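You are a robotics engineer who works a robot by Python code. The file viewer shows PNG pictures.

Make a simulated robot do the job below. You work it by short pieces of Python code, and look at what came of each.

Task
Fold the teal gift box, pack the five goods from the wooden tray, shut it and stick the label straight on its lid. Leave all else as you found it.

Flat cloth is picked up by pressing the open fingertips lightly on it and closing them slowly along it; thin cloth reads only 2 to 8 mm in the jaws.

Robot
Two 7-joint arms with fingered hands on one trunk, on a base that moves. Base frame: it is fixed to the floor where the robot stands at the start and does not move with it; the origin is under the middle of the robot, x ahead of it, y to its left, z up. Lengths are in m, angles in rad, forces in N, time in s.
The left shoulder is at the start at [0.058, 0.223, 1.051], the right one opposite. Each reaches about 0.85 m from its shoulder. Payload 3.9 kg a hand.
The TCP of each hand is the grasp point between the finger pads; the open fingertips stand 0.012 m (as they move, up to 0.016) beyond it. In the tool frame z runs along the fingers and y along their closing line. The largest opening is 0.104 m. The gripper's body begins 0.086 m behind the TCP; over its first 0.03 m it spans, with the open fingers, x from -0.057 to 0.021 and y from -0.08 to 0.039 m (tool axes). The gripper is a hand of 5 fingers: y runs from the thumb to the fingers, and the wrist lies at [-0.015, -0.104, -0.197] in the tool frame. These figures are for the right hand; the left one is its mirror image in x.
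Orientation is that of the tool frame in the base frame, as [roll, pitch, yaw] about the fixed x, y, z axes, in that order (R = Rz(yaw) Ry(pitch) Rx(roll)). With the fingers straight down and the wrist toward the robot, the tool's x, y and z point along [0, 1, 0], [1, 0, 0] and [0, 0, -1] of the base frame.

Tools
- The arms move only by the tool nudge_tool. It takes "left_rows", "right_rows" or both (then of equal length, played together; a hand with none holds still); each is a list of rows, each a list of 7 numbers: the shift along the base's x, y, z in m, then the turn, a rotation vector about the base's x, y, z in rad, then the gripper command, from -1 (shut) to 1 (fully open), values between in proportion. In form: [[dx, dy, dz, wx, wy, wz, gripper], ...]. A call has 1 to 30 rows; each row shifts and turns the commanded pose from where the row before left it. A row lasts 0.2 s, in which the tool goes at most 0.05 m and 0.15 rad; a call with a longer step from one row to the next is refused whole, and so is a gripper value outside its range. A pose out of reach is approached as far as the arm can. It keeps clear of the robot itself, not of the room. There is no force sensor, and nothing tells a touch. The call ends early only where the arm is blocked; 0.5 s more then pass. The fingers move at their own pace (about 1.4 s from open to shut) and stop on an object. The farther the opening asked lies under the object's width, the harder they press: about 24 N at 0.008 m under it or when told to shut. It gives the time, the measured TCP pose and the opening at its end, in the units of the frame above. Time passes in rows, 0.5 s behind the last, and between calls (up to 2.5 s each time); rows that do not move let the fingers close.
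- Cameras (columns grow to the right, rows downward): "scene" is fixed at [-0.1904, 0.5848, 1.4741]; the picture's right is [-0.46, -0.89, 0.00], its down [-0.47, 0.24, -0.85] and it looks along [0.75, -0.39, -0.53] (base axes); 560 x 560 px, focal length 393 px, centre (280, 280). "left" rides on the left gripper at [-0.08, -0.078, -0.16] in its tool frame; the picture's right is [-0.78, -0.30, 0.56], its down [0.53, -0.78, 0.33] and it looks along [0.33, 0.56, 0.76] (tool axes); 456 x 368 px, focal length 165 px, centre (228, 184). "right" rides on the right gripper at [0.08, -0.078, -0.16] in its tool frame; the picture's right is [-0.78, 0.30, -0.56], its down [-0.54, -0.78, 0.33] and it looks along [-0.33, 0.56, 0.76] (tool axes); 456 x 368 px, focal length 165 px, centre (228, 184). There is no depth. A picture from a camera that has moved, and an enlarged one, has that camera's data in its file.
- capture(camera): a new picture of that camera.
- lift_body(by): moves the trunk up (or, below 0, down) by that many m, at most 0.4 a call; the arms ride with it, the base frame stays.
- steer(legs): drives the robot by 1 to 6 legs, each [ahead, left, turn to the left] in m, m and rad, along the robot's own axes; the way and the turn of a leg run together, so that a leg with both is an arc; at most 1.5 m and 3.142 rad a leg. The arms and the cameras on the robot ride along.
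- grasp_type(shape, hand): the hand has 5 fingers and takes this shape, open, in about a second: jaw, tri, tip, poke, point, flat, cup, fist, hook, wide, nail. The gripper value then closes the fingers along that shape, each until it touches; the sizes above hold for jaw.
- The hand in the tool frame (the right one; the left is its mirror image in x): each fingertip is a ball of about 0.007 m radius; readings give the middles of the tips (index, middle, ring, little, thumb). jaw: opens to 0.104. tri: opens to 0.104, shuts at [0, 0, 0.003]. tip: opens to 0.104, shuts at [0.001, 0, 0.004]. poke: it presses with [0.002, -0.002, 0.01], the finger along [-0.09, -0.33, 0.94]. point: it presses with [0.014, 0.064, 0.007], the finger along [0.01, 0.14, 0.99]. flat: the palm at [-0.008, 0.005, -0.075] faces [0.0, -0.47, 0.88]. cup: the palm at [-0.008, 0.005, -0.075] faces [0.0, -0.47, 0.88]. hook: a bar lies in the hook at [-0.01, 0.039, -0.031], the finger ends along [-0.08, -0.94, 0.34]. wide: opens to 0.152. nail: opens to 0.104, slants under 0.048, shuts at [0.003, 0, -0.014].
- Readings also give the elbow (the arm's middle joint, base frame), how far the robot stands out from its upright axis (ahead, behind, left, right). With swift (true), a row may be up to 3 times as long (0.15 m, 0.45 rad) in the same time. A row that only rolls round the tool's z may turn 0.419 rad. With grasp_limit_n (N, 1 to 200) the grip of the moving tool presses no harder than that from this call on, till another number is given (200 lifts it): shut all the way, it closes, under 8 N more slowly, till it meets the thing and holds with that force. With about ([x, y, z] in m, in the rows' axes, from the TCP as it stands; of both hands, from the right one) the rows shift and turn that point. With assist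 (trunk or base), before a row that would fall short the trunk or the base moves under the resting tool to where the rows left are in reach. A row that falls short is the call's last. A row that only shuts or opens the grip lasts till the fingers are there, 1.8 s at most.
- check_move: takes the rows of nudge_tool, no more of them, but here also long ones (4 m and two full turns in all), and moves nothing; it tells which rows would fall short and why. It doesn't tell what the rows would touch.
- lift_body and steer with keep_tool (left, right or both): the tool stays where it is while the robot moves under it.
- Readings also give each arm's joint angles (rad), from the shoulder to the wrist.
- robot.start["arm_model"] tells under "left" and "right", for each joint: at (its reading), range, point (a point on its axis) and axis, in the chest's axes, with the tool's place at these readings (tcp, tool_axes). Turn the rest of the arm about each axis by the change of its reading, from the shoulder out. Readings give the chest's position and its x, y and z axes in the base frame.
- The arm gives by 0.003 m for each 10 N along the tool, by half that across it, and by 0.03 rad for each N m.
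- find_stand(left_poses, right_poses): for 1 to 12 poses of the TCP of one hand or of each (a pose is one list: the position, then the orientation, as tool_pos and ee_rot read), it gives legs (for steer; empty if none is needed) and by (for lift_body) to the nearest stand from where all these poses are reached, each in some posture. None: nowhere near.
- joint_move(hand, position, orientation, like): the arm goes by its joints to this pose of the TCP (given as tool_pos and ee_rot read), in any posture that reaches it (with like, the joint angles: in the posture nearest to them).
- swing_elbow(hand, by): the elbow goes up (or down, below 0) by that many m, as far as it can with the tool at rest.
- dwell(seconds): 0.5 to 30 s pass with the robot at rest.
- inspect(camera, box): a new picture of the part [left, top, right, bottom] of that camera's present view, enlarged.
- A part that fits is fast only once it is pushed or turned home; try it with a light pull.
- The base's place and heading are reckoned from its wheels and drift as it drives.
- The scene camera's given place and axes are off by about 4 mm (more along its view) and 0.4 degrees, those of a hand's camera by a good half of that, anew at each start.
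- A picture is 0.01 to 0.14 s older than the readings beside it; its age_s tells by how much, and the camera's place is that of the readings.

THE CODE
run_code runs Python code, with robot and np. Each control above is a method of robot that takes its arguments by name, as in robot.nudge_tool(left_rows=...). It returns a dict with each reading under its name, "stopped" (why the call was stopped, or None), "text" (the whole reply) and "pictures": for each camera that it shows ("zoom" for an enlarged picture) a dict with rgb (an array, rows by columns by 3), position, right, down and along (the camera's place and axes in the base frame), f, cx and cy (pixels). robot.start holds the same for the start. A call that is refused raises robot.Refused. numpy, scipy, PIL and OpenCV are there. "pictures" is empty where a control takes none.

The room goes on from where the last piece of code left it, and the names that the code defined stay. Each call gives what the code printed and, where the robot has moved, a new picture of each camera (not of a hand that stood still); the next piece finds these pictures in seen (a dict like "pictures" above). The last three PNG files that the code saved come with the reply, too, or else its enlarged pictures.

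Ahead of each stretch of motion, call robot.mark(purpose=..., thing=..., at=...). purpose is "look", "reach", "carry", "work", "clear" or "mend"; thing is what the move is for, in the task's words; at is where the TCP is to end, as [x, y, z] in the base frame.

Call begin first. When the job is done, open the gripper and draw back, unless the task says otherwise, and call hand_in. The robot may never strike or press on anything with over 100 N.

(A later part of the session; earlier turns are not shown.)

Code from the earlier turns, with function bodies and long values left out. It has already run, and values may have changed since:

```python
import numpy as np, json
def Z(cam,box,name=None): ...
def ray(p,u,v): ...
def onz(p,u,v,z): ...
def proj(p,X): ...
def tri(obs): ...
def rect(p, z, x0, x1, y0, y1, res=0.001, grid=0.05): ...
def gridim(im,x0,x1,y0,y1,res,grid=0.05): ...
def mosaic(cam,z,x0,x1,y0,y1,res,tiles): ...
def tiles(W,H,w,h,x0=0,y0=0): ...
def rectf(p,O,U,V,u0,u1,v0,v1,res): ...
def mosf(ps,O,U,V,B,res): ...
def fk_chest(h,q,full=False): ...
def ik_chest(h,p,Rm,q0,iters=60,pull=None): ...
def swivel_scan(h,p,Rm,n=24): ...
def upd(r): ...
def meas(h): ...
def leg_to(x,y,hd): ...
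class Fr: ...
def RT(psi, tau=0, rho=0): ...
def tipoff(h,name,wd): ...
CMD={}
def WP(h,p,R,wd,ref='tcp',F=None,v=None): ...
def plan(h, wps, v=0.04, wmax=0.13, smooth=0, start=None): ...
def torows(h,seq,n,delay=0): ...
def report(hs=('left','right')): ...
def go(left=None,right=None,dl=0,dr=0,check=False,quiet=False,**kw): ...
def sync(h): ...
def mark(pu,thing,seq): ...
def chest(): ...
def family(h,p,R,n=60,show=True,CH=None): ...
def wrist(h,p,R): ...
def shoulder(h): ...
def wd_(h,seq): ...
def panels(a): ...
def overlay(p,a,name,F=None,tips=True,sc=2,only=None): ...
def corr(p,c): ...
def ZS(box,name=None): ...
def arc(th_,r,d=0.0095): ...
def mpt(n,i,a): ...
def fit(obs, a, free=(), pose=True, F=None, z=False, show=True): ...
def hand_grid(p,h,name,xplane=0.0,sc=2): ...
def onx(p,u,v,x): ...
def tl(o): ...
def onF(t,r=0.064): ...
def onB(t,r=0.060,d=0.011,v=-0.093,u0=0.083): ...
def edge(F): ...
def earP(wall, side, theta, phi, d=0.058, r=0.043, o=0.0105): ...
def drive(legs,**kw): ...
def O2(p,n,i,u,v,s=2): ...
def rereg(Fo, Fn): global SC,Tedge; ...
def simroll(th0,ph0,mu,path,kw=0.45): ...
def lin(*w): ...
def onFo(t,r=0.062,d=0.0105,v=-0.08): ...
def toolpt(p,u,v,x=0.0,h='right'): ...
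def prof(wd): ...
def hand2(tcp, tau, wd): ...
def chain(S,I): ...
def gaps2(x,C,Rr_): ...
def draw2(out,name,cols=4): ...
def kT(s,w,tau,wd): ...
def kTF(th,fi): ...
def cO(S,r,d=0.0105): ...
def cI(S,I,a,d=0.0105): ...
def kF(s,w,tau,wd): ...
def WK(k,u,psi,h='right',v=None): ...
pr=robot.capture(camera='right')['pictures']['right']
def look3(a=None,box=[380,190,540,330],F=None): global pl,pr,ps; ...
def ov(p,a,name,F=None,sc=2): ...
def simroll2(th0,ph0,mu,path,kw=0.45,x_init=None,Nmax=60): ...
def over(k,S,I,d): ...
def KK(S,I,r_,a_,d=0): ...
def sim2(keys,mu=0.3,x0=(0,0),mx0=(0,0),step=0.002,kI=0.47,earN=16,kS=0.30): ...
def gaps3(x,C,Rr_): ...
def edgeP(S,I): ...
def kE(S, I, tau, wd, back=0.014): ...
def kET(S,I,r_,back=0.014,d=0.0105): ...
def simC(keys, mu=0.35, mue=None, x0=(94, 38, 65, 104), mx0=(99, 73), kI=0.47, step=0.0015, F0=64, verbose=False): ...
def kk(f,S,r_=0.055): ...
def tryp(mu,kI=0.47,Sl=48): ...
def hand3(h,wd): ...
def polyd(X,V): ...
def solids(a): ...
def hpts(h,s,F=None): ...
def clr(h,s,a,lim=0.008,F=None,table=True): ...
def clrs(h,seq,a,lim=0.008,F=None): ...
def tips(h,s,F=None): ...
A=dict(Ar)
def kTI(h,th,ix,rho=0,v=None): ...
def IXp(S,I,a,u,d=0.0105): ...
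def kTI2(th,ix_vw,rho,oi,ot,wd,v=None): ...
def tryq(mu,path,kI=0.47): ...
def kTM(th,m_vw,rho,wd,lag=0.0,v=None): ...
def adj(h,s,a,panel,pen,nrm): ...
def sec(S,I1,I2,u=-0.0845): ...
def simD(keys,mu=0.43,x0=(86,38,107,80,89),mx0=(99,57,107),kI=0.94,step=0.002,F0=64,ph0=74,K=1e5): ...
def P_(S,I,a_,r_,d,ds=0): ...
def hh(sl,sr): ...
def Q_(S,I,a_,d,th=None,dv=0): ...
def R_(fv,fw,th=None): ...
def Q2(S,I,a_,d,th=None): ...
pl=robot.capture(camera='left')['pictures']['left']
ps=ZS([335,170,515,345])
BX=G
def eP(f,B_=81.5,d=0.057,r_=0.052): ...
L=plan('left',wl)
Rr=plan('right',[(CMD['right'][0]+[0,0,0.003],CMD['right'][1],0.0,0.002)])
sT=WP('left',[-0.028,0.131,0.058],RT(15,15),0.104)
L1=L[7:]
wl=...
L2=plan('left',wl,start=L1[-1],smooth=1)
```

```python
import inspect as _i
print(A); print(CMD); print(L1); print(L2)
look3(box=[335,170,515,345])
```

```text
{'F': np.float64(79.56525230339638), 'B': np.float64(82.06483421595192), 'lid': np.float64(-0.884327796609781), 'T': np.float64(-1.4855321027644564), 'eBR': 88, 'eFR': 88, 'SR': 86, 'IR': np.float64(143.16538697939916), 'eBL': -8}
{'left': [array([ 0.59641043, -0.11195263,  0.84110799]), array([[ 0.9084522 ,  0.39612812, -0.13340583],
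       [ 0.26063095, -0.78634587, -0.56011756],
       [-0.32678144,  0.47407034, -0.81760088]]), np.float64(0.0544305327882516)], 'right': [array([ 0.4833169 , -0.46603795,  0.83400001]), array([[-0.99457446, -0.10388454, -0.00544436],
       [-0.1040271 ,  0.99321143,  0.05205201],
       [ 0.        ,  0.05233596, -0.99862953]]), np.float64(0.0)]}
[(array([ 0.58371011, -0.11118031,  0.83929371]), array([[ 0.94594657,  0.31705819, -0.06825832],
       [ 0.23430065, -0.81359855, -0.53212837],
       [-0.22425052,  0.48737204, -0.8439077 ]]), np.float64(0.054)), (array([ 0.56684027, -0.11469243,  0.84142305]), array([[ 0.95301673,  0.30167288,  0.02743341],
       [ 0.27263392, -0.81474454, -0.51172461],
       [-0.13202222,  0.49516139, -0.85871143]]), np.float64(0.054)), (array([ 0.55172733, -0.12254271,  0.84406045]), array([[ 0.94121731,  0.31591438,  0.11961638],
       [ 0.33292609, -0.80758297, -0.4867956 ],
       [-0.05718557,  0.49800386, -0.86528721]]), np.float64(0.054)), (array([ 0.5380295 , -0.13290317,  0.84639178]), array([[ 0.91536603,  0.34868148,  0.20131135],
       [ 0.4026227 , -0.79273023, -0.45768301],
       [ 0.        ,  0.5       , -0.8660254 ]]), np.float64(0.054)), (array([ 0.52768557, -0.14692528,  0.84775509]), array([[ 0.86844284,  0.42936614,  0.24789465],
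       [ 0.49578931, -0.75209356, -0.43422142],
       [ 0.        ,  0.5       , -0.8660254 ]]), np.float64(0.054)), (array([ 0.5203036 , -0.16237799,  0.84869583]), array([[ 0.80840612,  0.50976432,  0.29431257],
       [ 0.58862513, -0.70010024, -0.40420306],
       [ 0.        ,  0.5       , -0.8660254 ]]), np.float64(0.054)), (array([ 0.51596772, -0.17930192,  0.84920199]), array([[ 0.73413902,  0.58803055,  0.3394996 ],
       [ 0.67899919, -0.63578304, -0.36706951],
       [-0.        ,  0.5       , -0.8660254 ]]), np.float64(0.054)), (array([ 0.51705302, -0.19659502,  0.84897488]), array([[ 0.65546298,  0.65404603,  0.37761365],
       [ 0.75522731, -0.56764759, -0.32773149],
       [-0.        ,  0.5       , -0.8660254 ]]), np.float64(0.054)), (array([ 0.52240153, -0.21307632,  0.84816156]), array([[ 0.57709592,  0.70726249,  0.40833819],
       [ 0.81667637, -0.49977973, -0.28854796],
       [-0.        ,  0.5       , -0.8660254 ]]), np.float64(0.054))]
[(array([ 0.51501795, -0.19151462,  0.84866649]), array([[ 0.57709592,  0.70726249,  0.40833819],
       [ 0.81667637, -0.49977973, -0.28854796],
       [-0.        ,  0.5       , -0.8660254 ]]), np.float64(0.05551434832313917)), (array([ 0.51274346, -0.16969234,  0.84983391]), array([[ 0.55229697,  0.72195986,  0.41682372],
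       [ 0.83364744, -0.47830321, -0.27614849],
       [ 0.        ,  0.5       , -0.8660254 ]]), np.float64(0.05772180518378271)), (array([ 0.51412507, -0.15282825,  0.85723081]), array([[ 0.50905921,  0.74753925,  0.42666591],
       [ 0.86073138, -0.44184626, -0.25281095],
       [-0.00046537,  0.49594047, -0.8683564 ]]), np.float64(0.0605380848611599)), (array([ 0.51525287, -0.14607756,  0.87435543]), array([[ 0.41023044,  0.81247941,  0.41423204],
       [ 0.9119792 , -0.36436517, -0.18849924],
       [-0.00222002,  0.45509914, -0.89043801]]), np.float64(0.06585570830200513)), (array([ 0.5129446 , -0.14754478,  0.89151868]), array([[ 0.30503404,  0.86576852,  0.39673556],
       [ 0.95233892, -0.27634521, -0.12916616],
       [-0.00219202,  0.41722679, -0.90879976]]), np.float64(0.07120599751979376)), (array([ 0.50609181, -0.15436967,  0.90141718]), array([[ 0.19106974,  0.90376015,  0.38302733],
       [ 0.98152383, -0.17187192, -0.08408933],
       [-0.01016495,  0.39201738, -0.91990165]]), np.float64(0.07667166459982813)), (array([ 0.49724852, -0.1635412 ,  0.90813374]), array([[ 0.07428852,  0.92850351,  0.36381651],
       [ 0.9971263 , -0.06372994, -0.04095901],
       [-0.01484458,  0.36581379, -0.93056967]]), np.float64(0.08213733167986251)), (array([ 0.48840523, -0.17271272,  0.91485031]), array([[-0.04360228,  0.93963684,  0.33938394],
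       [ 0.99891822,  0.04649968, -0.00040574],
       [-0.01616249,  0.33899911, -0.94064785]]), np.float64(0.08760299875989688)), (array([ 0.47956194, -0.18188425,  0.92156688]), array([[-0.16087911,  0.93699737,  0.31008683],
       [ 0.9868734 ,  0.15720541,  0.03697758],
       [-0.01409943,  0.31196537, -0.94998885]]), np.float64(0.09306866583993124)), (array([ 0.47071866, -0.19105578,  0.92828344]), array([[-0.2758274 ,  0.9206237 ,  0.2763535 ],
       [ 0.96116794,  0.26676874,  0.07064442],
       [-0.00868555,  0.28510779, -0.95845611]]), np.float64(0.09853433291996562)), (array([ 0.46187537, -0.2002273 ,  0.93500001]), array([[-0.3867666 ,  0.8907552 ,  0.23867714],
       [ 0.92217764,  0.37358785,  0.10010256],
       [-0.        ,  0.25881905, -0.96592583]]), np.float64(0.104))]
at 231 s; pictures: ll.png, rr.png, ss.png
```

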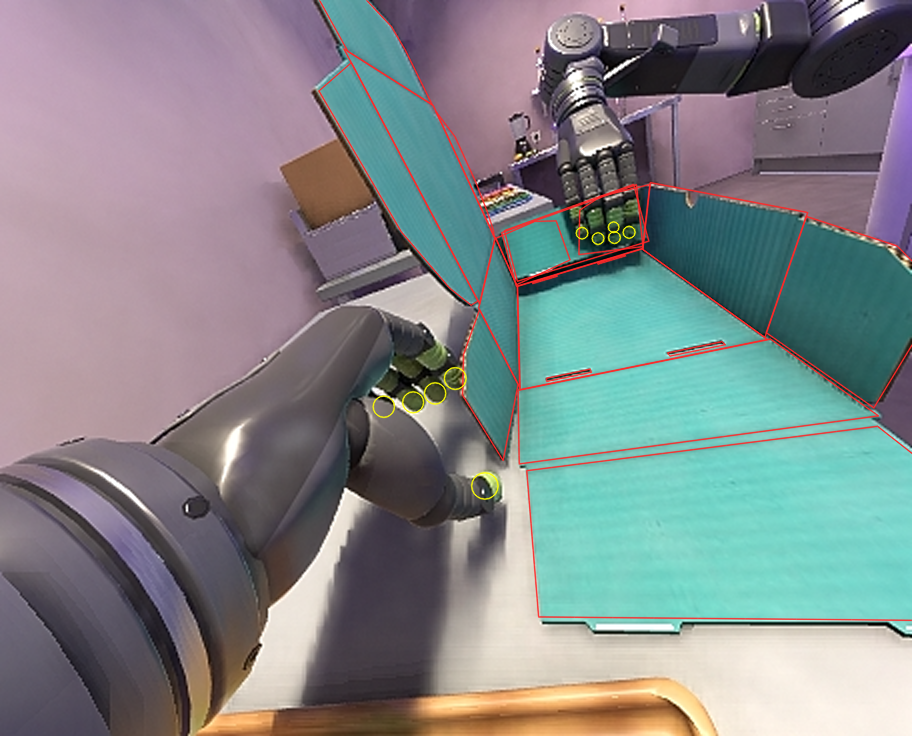

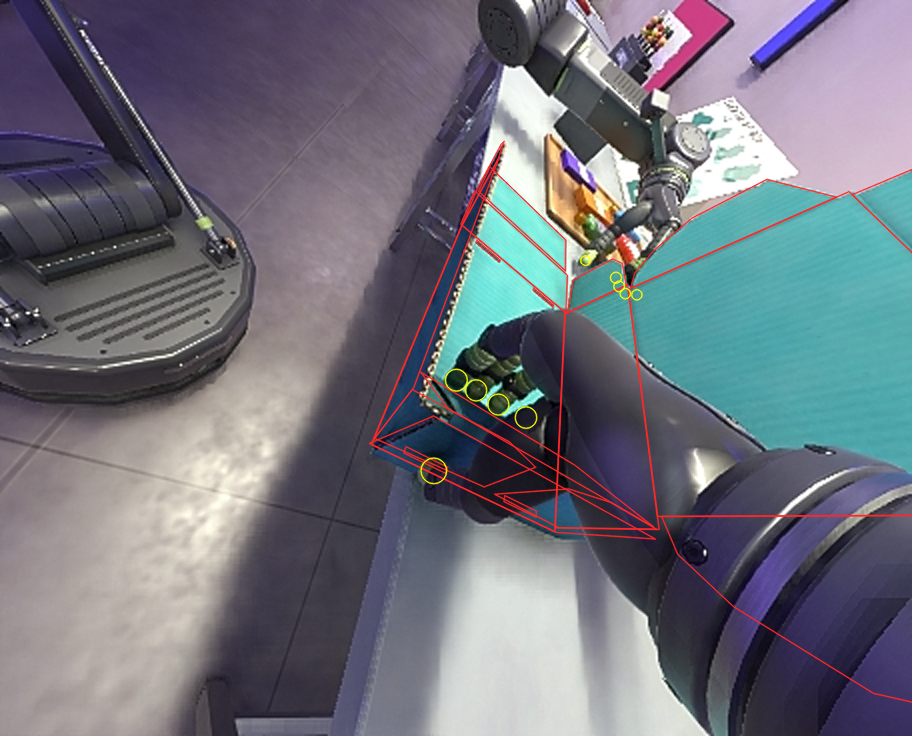

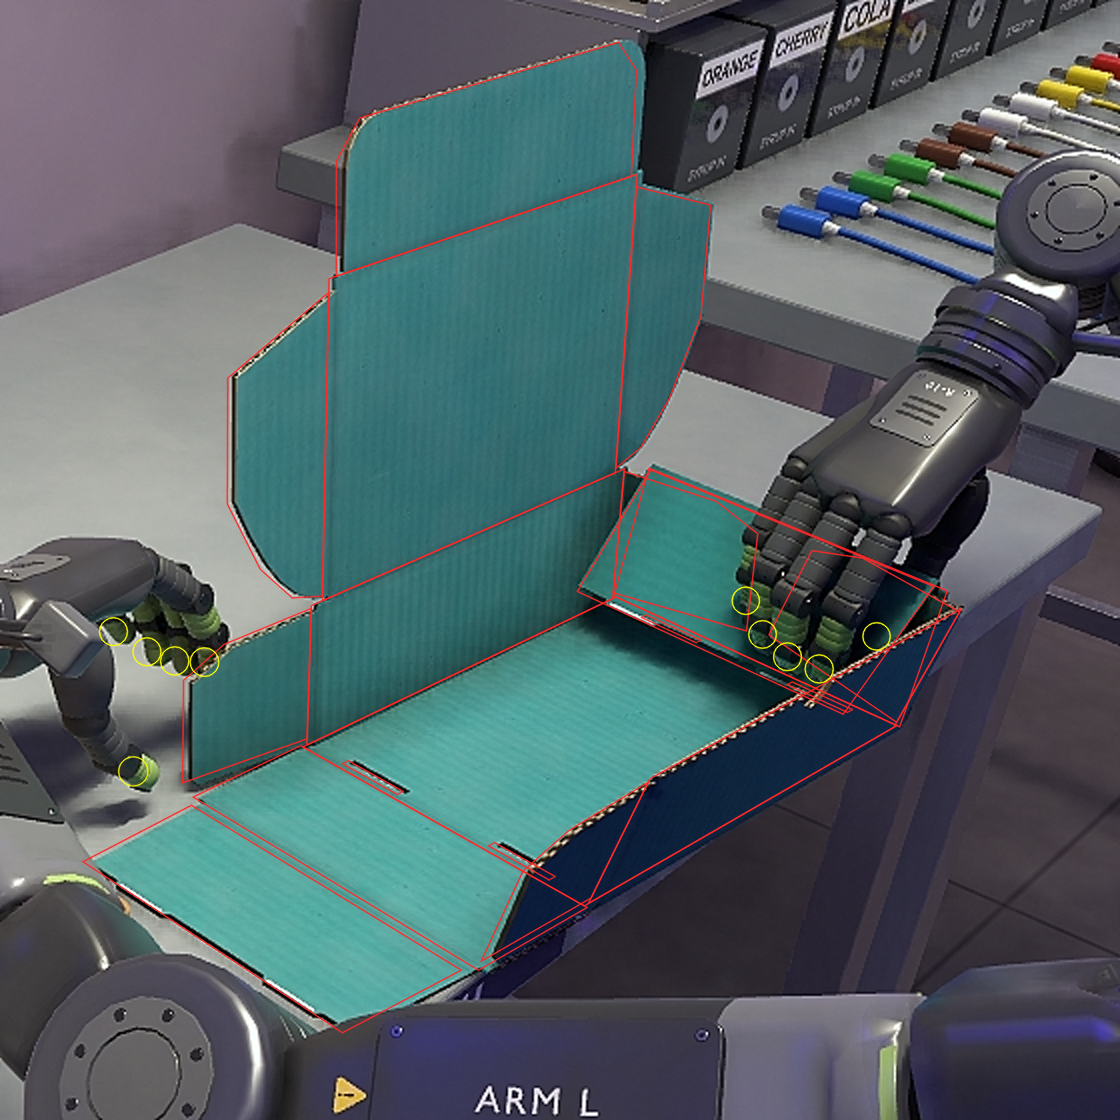

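```python
mark('work','rear left ear of the gift box',L1)
r=go(L1+L2,None)
look3(dict(A,eBL=70),box=[335,170,515,345])
```

```text
left tcp [-0.035   0.1434  0.1353] err mm [-0.  -1.6  0.3] rot deg [ 0.4 -0.  -0.3] w 0.1038 elbow [-0.126  0.418  0.355] q [2.096, 0.464, -1.817, 2.044, 1.042, -1.827, 2.065]
    idx [0.0216 0.1508 0.1479] mid [0.0187 0.1678 0.1464] thumb [-0.0909  0.1295  0.1181]
right tcp [-0.055  -0.1184  0.0417] err mm [-0.7  2.6  7.7] rot deg [ 0.4 -0.1  0.2] w 0.0475 elbow [-0.339 -0.232  0.149] q [1.339, 0.356, -0.73, 1.009, 1.573, -1.759, -1.302]
    idx [-0.0592 -0.0835  0.0392] mid [-0.0422 -0.0826  0.0393] thumb [-0.0559 -0.1424  0.0381]
t 237.4 chest [-0.0485, -0.2371, 1.0616]
at 237 s; pictures: scene, left, ll.png, rr.png, ss.png
```

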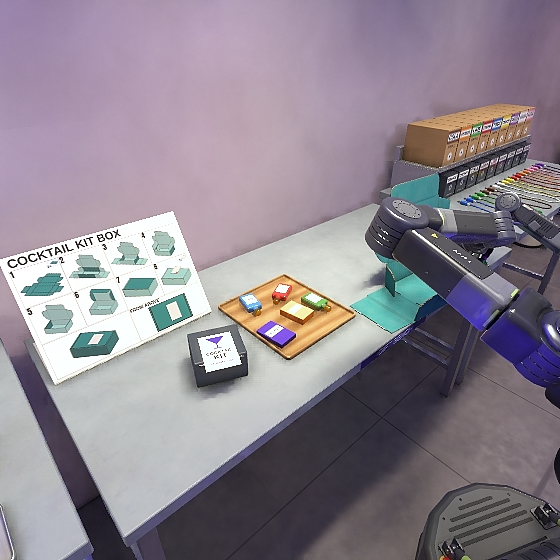

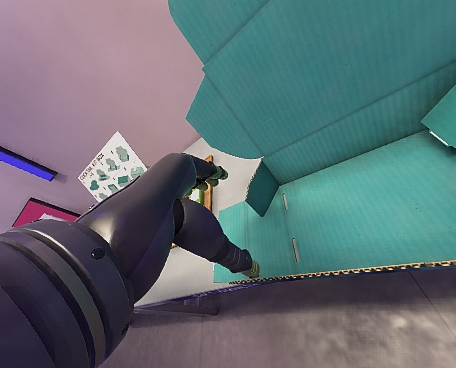

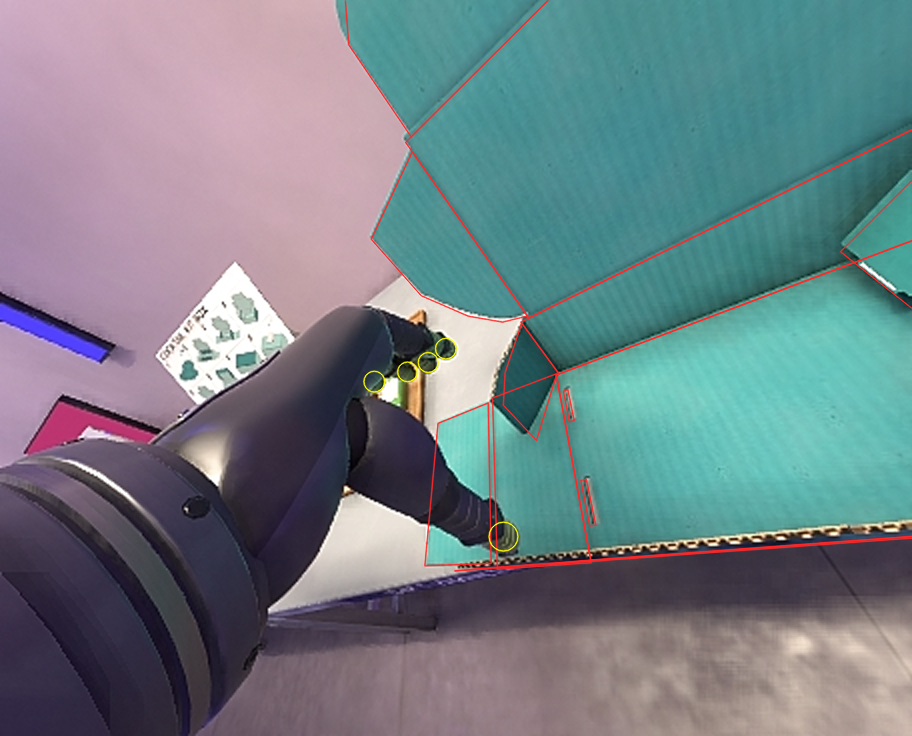

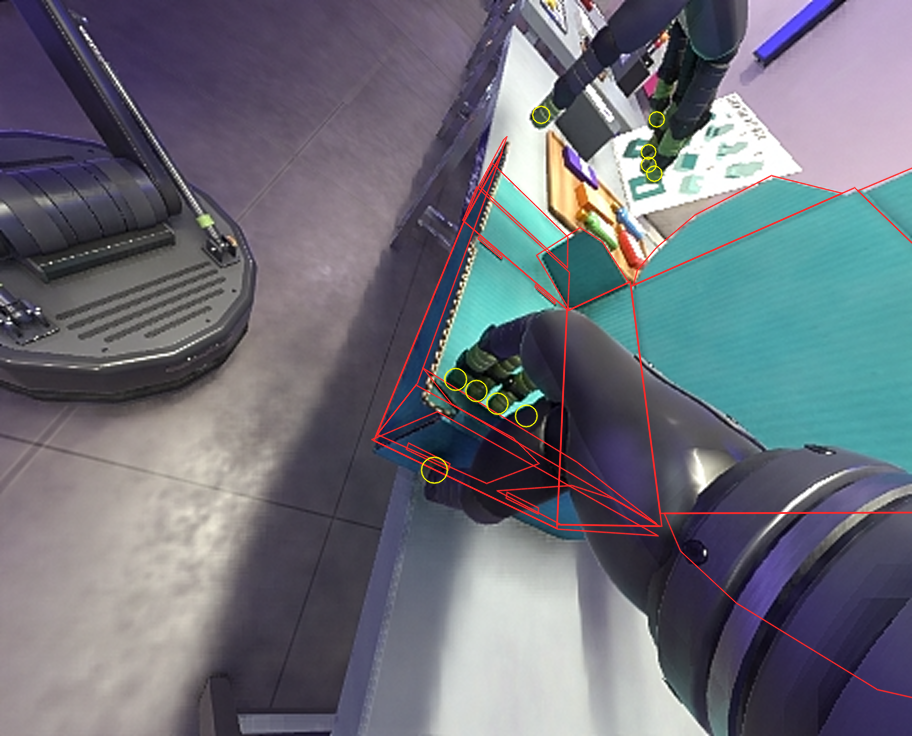

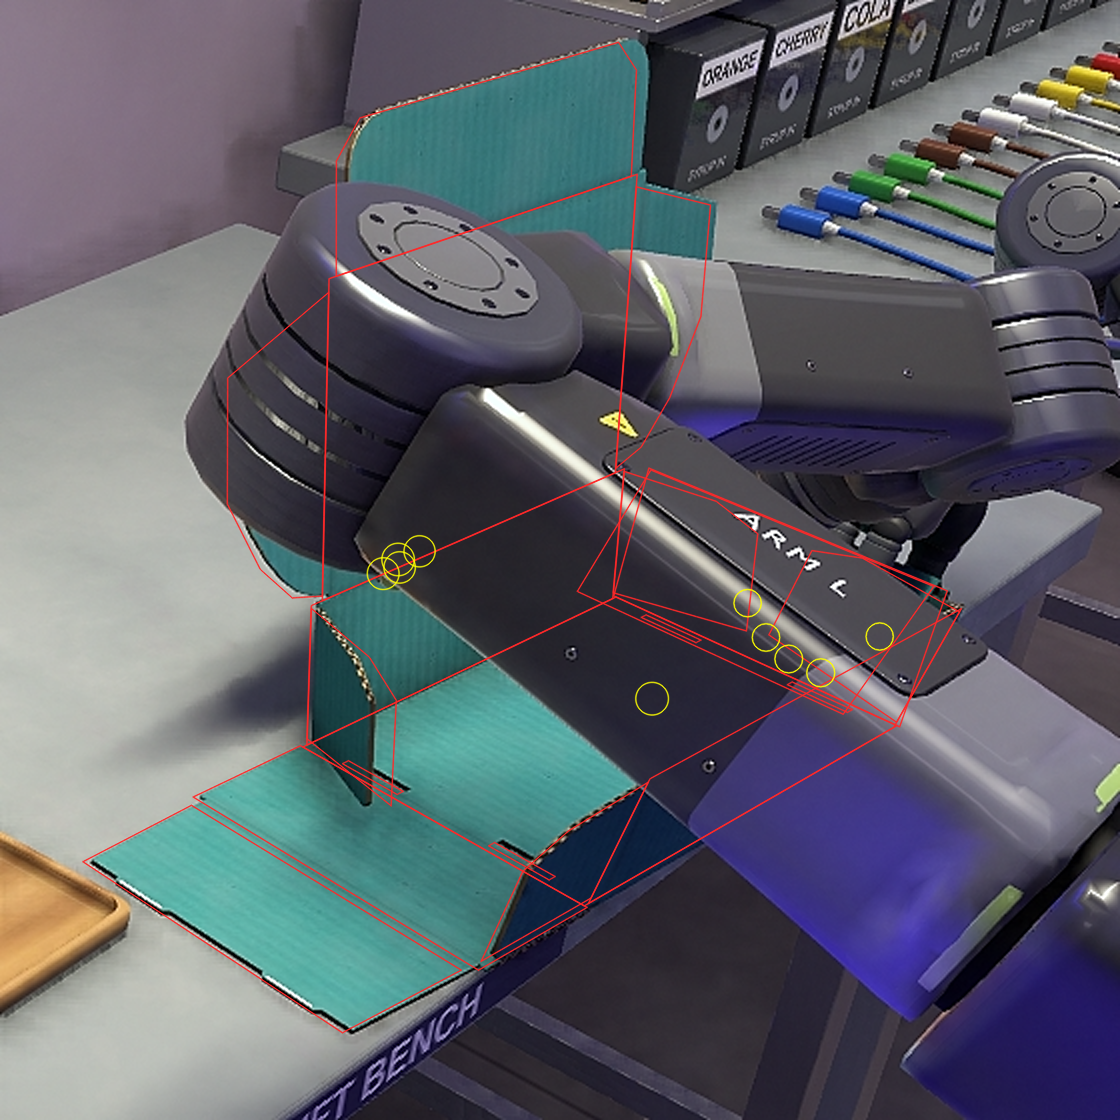

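```python
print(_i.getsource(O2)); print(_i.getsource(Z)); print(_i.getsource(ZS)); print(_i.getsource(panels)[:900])
p1=Z('left',[215,140,335,260],'a.png')
p2=Z('right',[230,90,350,210],'b.png')
p3=ZS([375,255,445,325],'c.png')
```

```text
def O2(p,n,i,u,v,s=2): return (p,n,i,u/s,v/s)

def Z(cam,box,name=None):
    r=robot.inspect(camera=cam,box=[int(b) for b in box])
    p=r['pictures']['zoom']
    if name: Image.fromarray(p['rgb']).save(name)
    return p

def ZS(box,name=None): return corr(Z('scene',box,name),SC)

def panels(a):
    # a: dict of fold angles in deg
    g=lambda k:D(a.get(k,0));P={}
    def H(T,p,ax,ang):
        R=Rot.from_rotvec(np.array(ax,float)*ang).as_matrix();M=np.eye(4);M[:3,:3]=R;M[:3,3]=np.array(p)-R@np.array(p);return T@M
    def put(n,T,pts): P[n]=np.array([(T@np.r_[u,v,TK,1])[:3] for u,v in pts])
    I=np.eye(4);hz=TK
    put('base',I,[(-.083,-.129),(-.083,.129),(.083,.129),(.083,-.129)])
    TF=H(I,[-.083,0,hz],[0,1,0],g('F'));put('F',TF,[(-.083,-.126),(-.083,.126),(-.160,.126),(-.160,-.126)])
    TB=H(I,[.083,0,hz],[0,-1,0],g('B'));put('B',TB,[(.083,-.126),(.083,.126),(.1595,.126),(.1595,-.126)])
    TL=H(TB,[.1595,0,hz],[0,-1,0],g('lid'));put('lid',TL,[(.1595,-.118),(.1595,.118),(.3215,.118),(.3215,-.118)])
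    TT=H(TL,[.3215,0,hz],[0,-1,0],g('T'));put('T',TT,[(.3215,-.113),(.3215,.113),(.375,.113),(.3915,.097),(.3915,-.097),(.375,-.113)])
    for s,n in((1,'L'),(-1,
at 237 s; pictures: a.png, b.png, c.png
```

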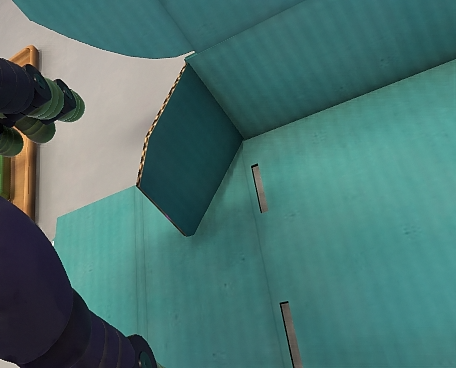

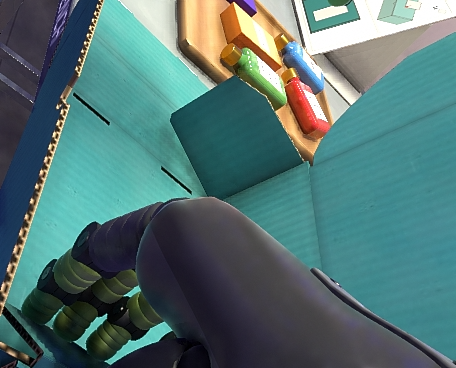

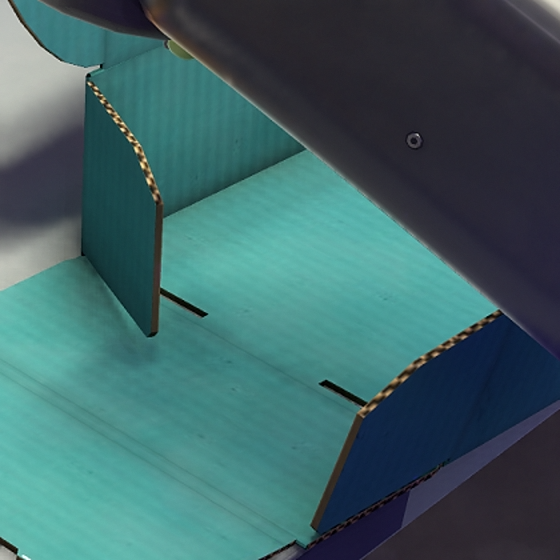

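```python
obs=[(p1,'eBL',1,192,236),(p1,'eBL',2,141,186),(p3,'eBL',2,162,204),(p3,'eBL',1,158,331),(p2,'eBL',2,239,76),(p2,'eBL',1,170,119)]
G,b=fit(obs,dict(A,eBL=60),['eBL','B'],pose=False)
print(np.round(panels(b)['eBL'],4))
# triangulate ear points
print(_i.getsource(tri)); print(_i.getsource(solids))
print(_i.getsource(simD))
```

```text
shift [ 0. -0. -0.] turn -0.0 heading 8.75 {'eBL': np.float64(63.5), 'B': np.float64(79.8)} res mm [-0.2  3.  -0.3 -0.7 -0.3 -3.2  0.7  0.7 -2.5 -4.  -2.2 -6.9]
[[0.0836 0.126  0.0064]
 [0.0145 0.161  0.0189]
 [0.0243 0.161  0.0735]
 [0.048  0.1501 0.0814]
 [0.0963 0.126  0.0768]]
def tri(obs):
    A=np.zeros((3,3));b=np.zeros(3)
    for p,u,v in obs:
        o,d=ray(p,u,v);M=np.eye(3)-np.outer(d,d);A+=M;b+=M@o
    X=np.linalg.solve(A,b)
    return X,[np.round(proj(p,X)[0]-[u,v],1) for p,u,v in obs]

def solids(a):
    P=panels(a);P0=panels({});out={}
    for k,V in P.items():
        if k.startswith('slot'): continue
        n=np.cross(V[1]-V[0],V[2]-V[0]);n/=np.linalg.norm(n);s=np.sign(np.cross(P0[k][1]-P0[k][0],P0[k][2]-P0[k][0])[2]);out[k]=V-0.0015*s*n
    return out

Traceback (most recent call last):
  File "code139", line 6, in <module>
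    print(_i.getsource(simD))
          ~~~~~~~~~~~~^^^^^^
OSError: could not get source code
at 237 s; pictures: none, as the robot has not moved
```

```python
for nm,o in dict(tiptop=[(p1,141,186),(p3,162,204),(p2,239,76)],tipbot=[(p1,192,236),(p3,158,331),(p2,170,119)],tiptop2=[(p1,141,186),(p3,162,204)],tipbot2=[(p1,192,236),(p3,158,331)],hingetop=[(p1,189,64),(p3,92,80),(p2,308,162)],vertex=[(p1,153,125),(p3,141,150),(p2,267,97)]).items():
    X,res=tri(o);print(nm,np.round(BX.b(X),4),res)
overlay(p1,b,'a.png');overlay(p2,b,'b.png');overlay(p3,b,'c.png')
```

```text
tiptop [0.0259 0.1607 0.0715] [array([ 1.9, -2.2]), array([-4.7, -6.1]), array([-4.6, -2.1])]
tipbot [0.0187 0.159  0.0172] [array([ 3.3, -1.2]), array([-4.3, -1.3]), array([-0.9, -2.7])]
tiptop2 [0.0237 0.1616 0.0714] [array([0.8, 1.6]), array([-1.6, -2.6])]
tipbot2 [0.0167 0.1601 0.0189] [array([0.6, 1.1]), array([-1.4, -1.8])]
hingetop [0.0933 0.121  0.078 ] [array([ 1.8, -3. ]), array([-3.2, -3.9]), array([-4.3, -2. ])]
vertex [0.0493 0.1463 0.0803] [array([2. , 7.8]), array([ -4.5, -11.7]), array([-0.3,  1.1])]
at 237 s; pictures: a.png, b.png, c.png
```

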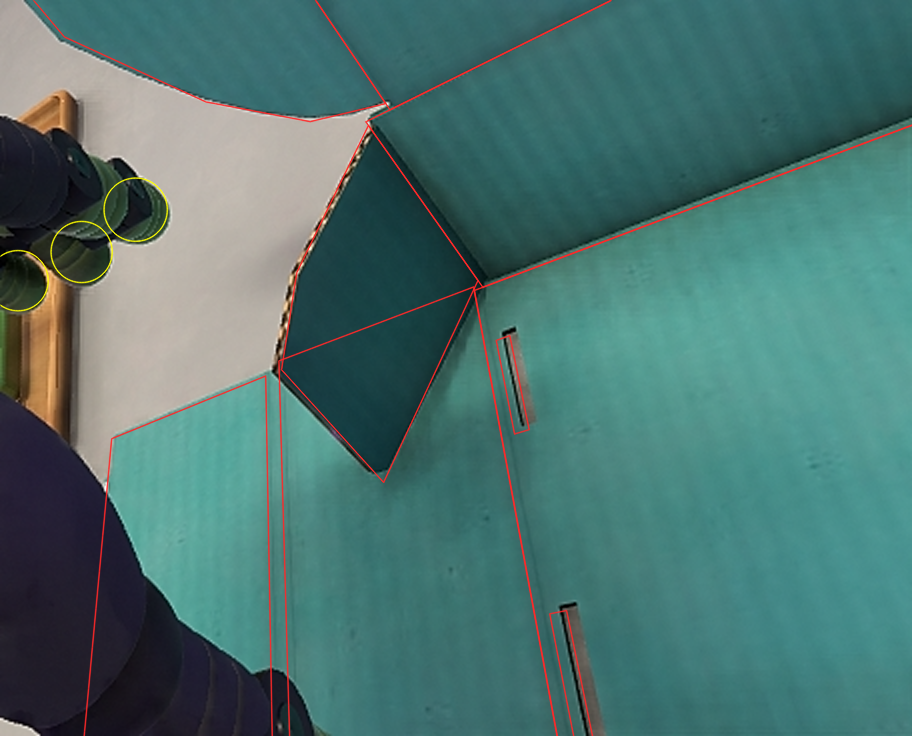

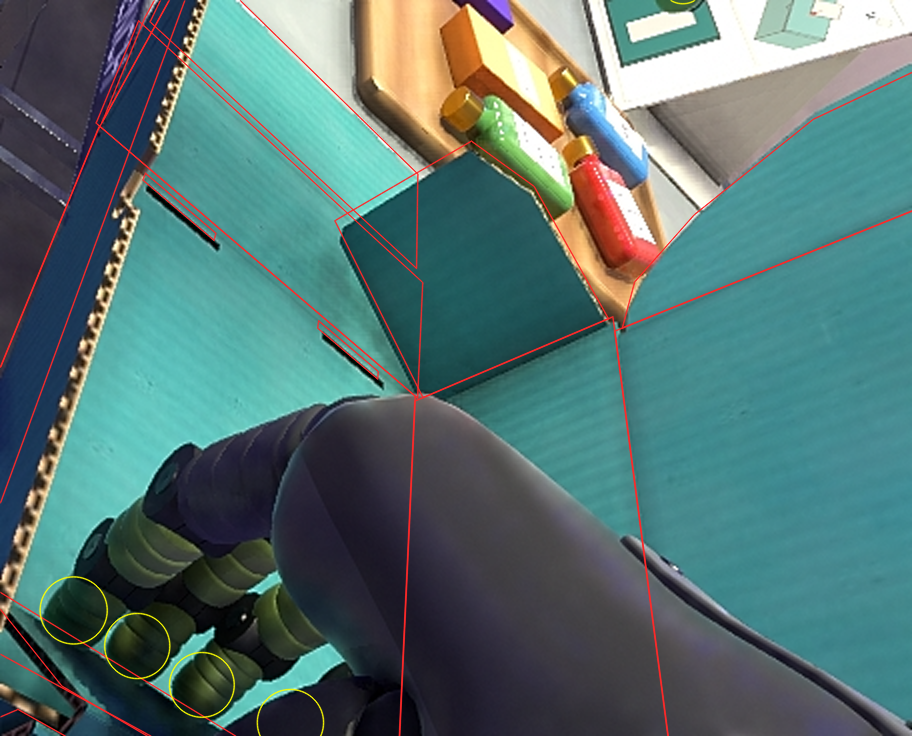

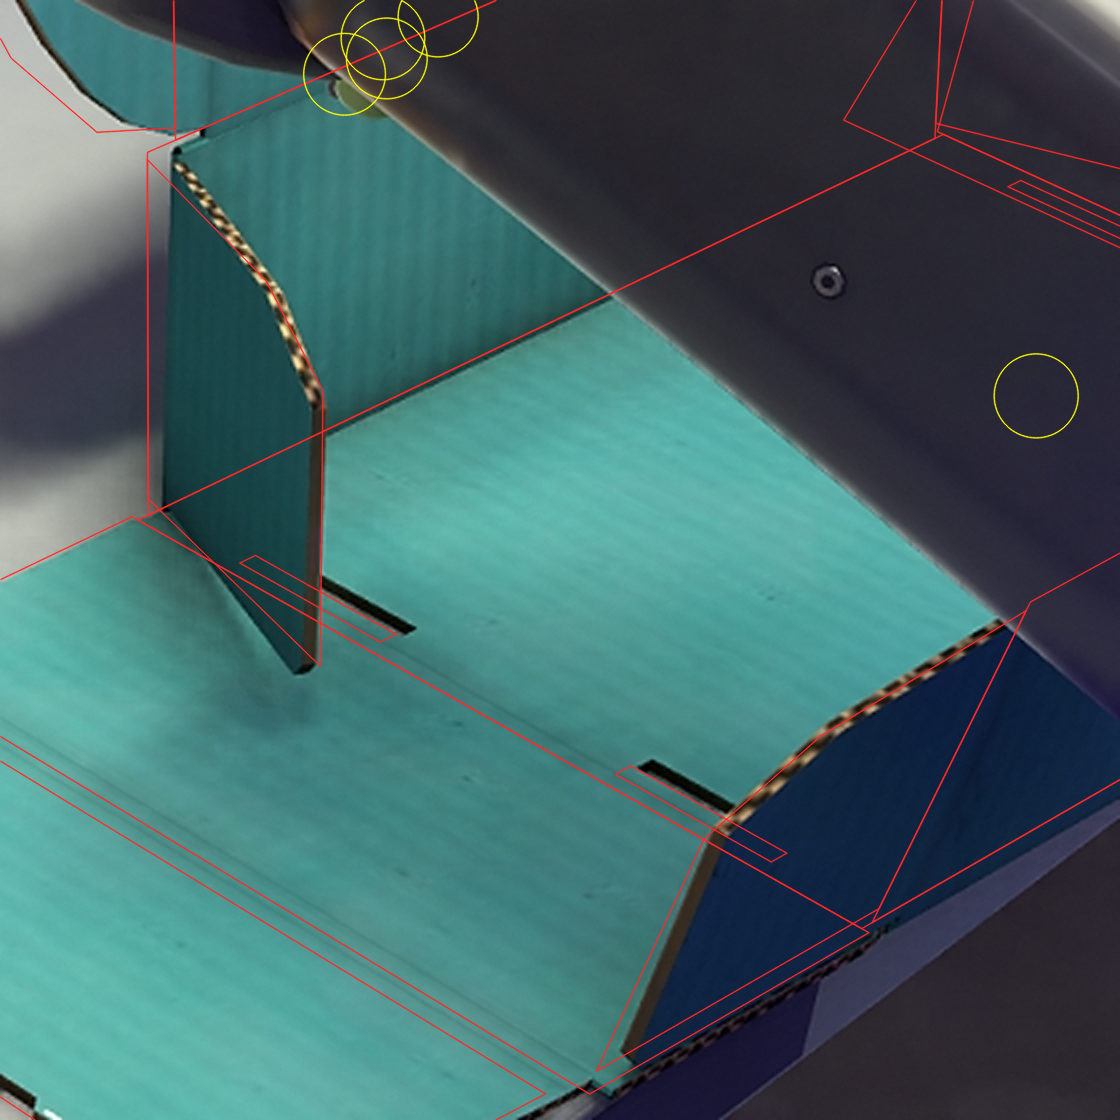

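```python
obs=[(p1,'eBL',1,192,236),(p1,'eBL',2,141,186),(p3,'eBL',2,162,204),(p3,'eBL',1,158,331),
 O2(p3,'slotL1',0,415,628),O2(p3,'slotL0',3,652,760),O2(p1,'slotL1',2,503,330),O2(p1,'slotL1',3,515,327),O2(p1,'slotL0',2,560,606),O2(p1,'slotL0',3,576,603),
 O2(p3,'lid',1,205,128),O2(p1,'lid',1,391,106),O2(p3,'eFL',2,712,833),O2(p3,'eFL',1,623,1050),O2(ps,'T',0,643,170),O2(ps,'fR',4,715,201)]
G,b=fit(obs,dict(A,eBL=63),['eBL','B','F'],pose=True)
overlay(pl,b,'ll.png',F=G);overlay(pr,b,'rr.png',F=G);overlay(p3,b,'c.png',F=G)
```

```text
shift [ 0.0007 -0.0041  0.    ] turn -0.03 heading 8.72 {'eBL': np.float64(60.1), 'B': np.float64(82.5), 'F': np.float64(79.3)} res mm [ 1.2  2.3  1.4  0.9 -0.6 -0.4 -1.7  2.5 -1.7 -0.6 -2.  -0.8  1.5  1.1
  2.   0.6  1.   0.4  1.3  0.3 -0.8  1.6  3.3  0.7  0.6 -0.7 -2.8  1.7
 -2.8  2.2  0.6  1.1]
at 237 s; pictures: ll.png, rr.png, c.png
```

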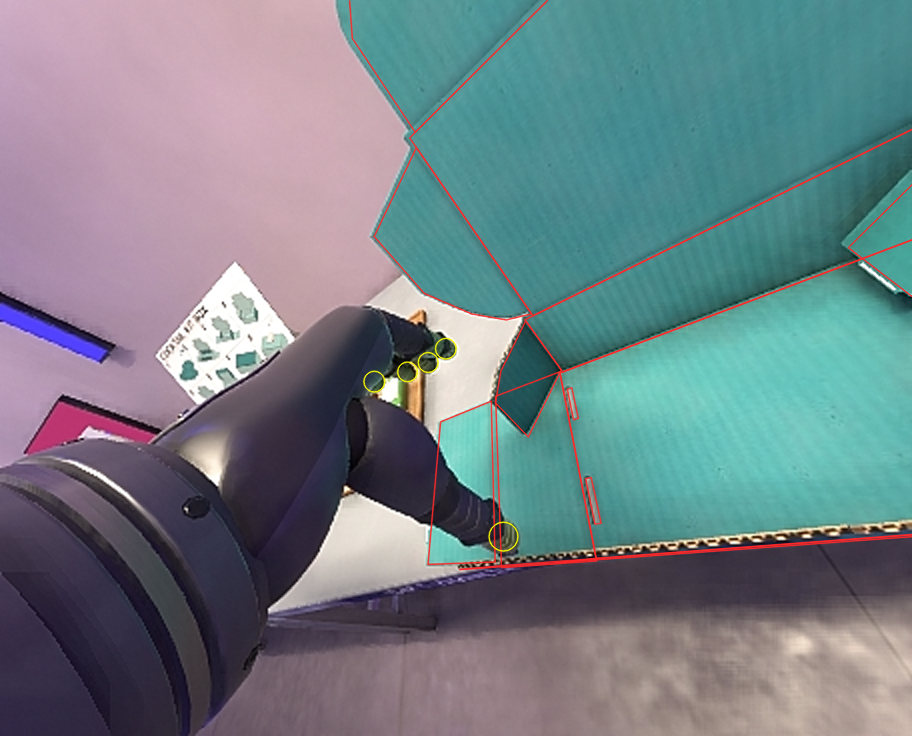

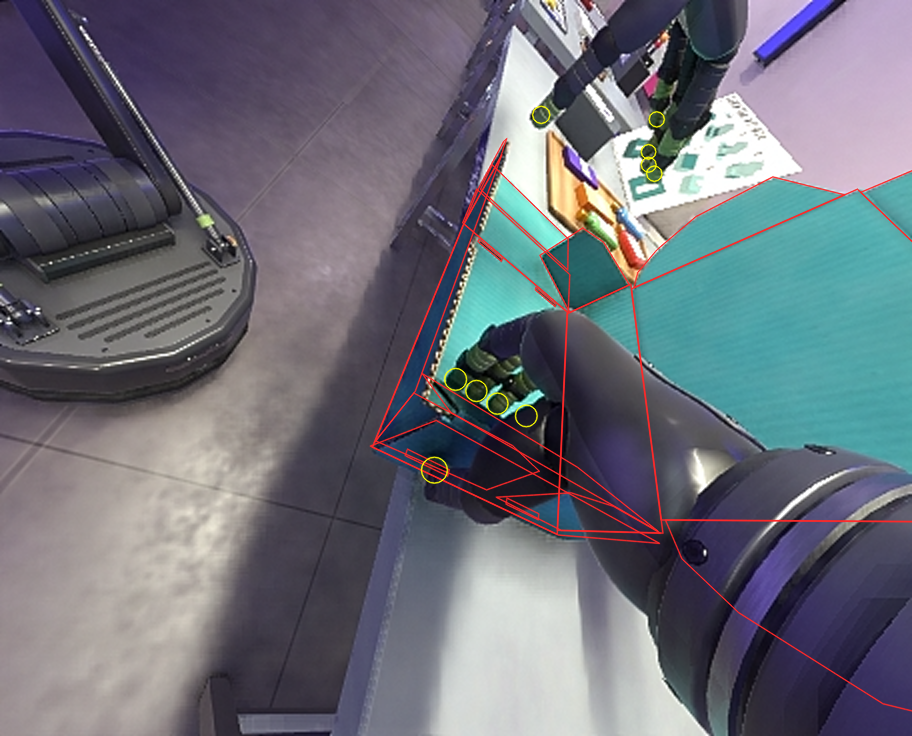

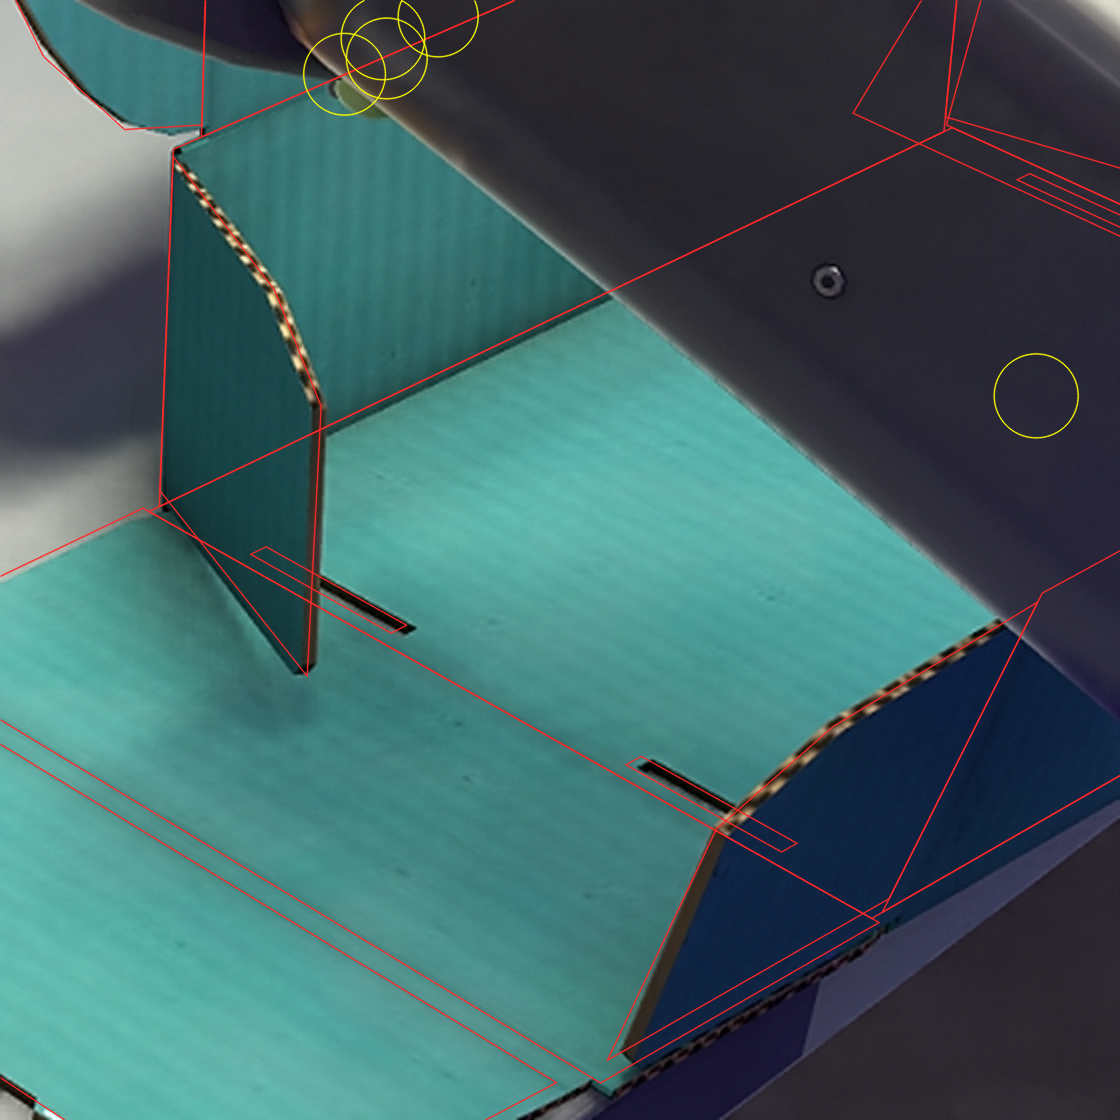

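```python
BX=Fr(BX.O+0.75*(G.O-BX.O),G.th); A=dict(b)
robot.mark(purpose='reach',thing='front wall and rear left ear of the gift box',at=[float(x) for x in BX.w([-0.025,0.135,0.07])])
r=upd(robot.grasp_type(shape='wide',hand='left'))
print(r['text'])
look3(A,box=[335,170,515,345])
```

```text
time_s: 238.3
left_tool_pos: [0.4628, -0.2017, 0.9358]
left_ee_rot: [2.878, -0.005, 1.963]
left_width: 0.1505
left_shape: wide
left_fingertips: [[-0.0054, 0.0818, -0.0137], [0.0106, 0.0819, -0.0115], [0.0279, 0.0819, -0.0162], [0.0445, 0.074, -0.0334], [-0.0022, -0.0828, -0.014]]
left_joint angles: [2.098, 0.464, -1.815, 2.046, 1.042, -1.829, 2.065]
left_elbow: [0.33, 0.0559, 1.1555]
right_tool_pos: [0.4822, -0.4637, 0.8418]
right_ee_rot: [3.082, 0.002, -3.034]
right_width: 0.0473
right_shape: jaw
right_fingertips: [[0.0058, 0.0345, 0.0046], [-0.0112, 0.0361, 0.0046], [-0.0279, 0.0344, -0.0002], [-0.0433, 0.0311, -0.011], [-0.0002, -0.0242, 0.0022]]
right_joint angles: [1.339, 0.356, -0.73, 1.009, 1.573, -1.759, -1.302]
right_elbow: [0.2185, -0.6189, 0.9495]
trunk travel left (down, up): [-0.176, 0.215]
robot x, y, heading: [-0.0631, -0.2363, -0.181]
stands out: [0.684, 0.422, 0.419, 0.402]
chest position: [-0.0485, -0.2372, 1.0616]
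chest axes: [[0.9705, -0.1784, -0.1622], [0.1807, 0.9835, -0.0004], [0.1596, -0.029, 0.9868]]
at 238 s; pictures: scene, left, ll.png, rr.png, ss.png
```

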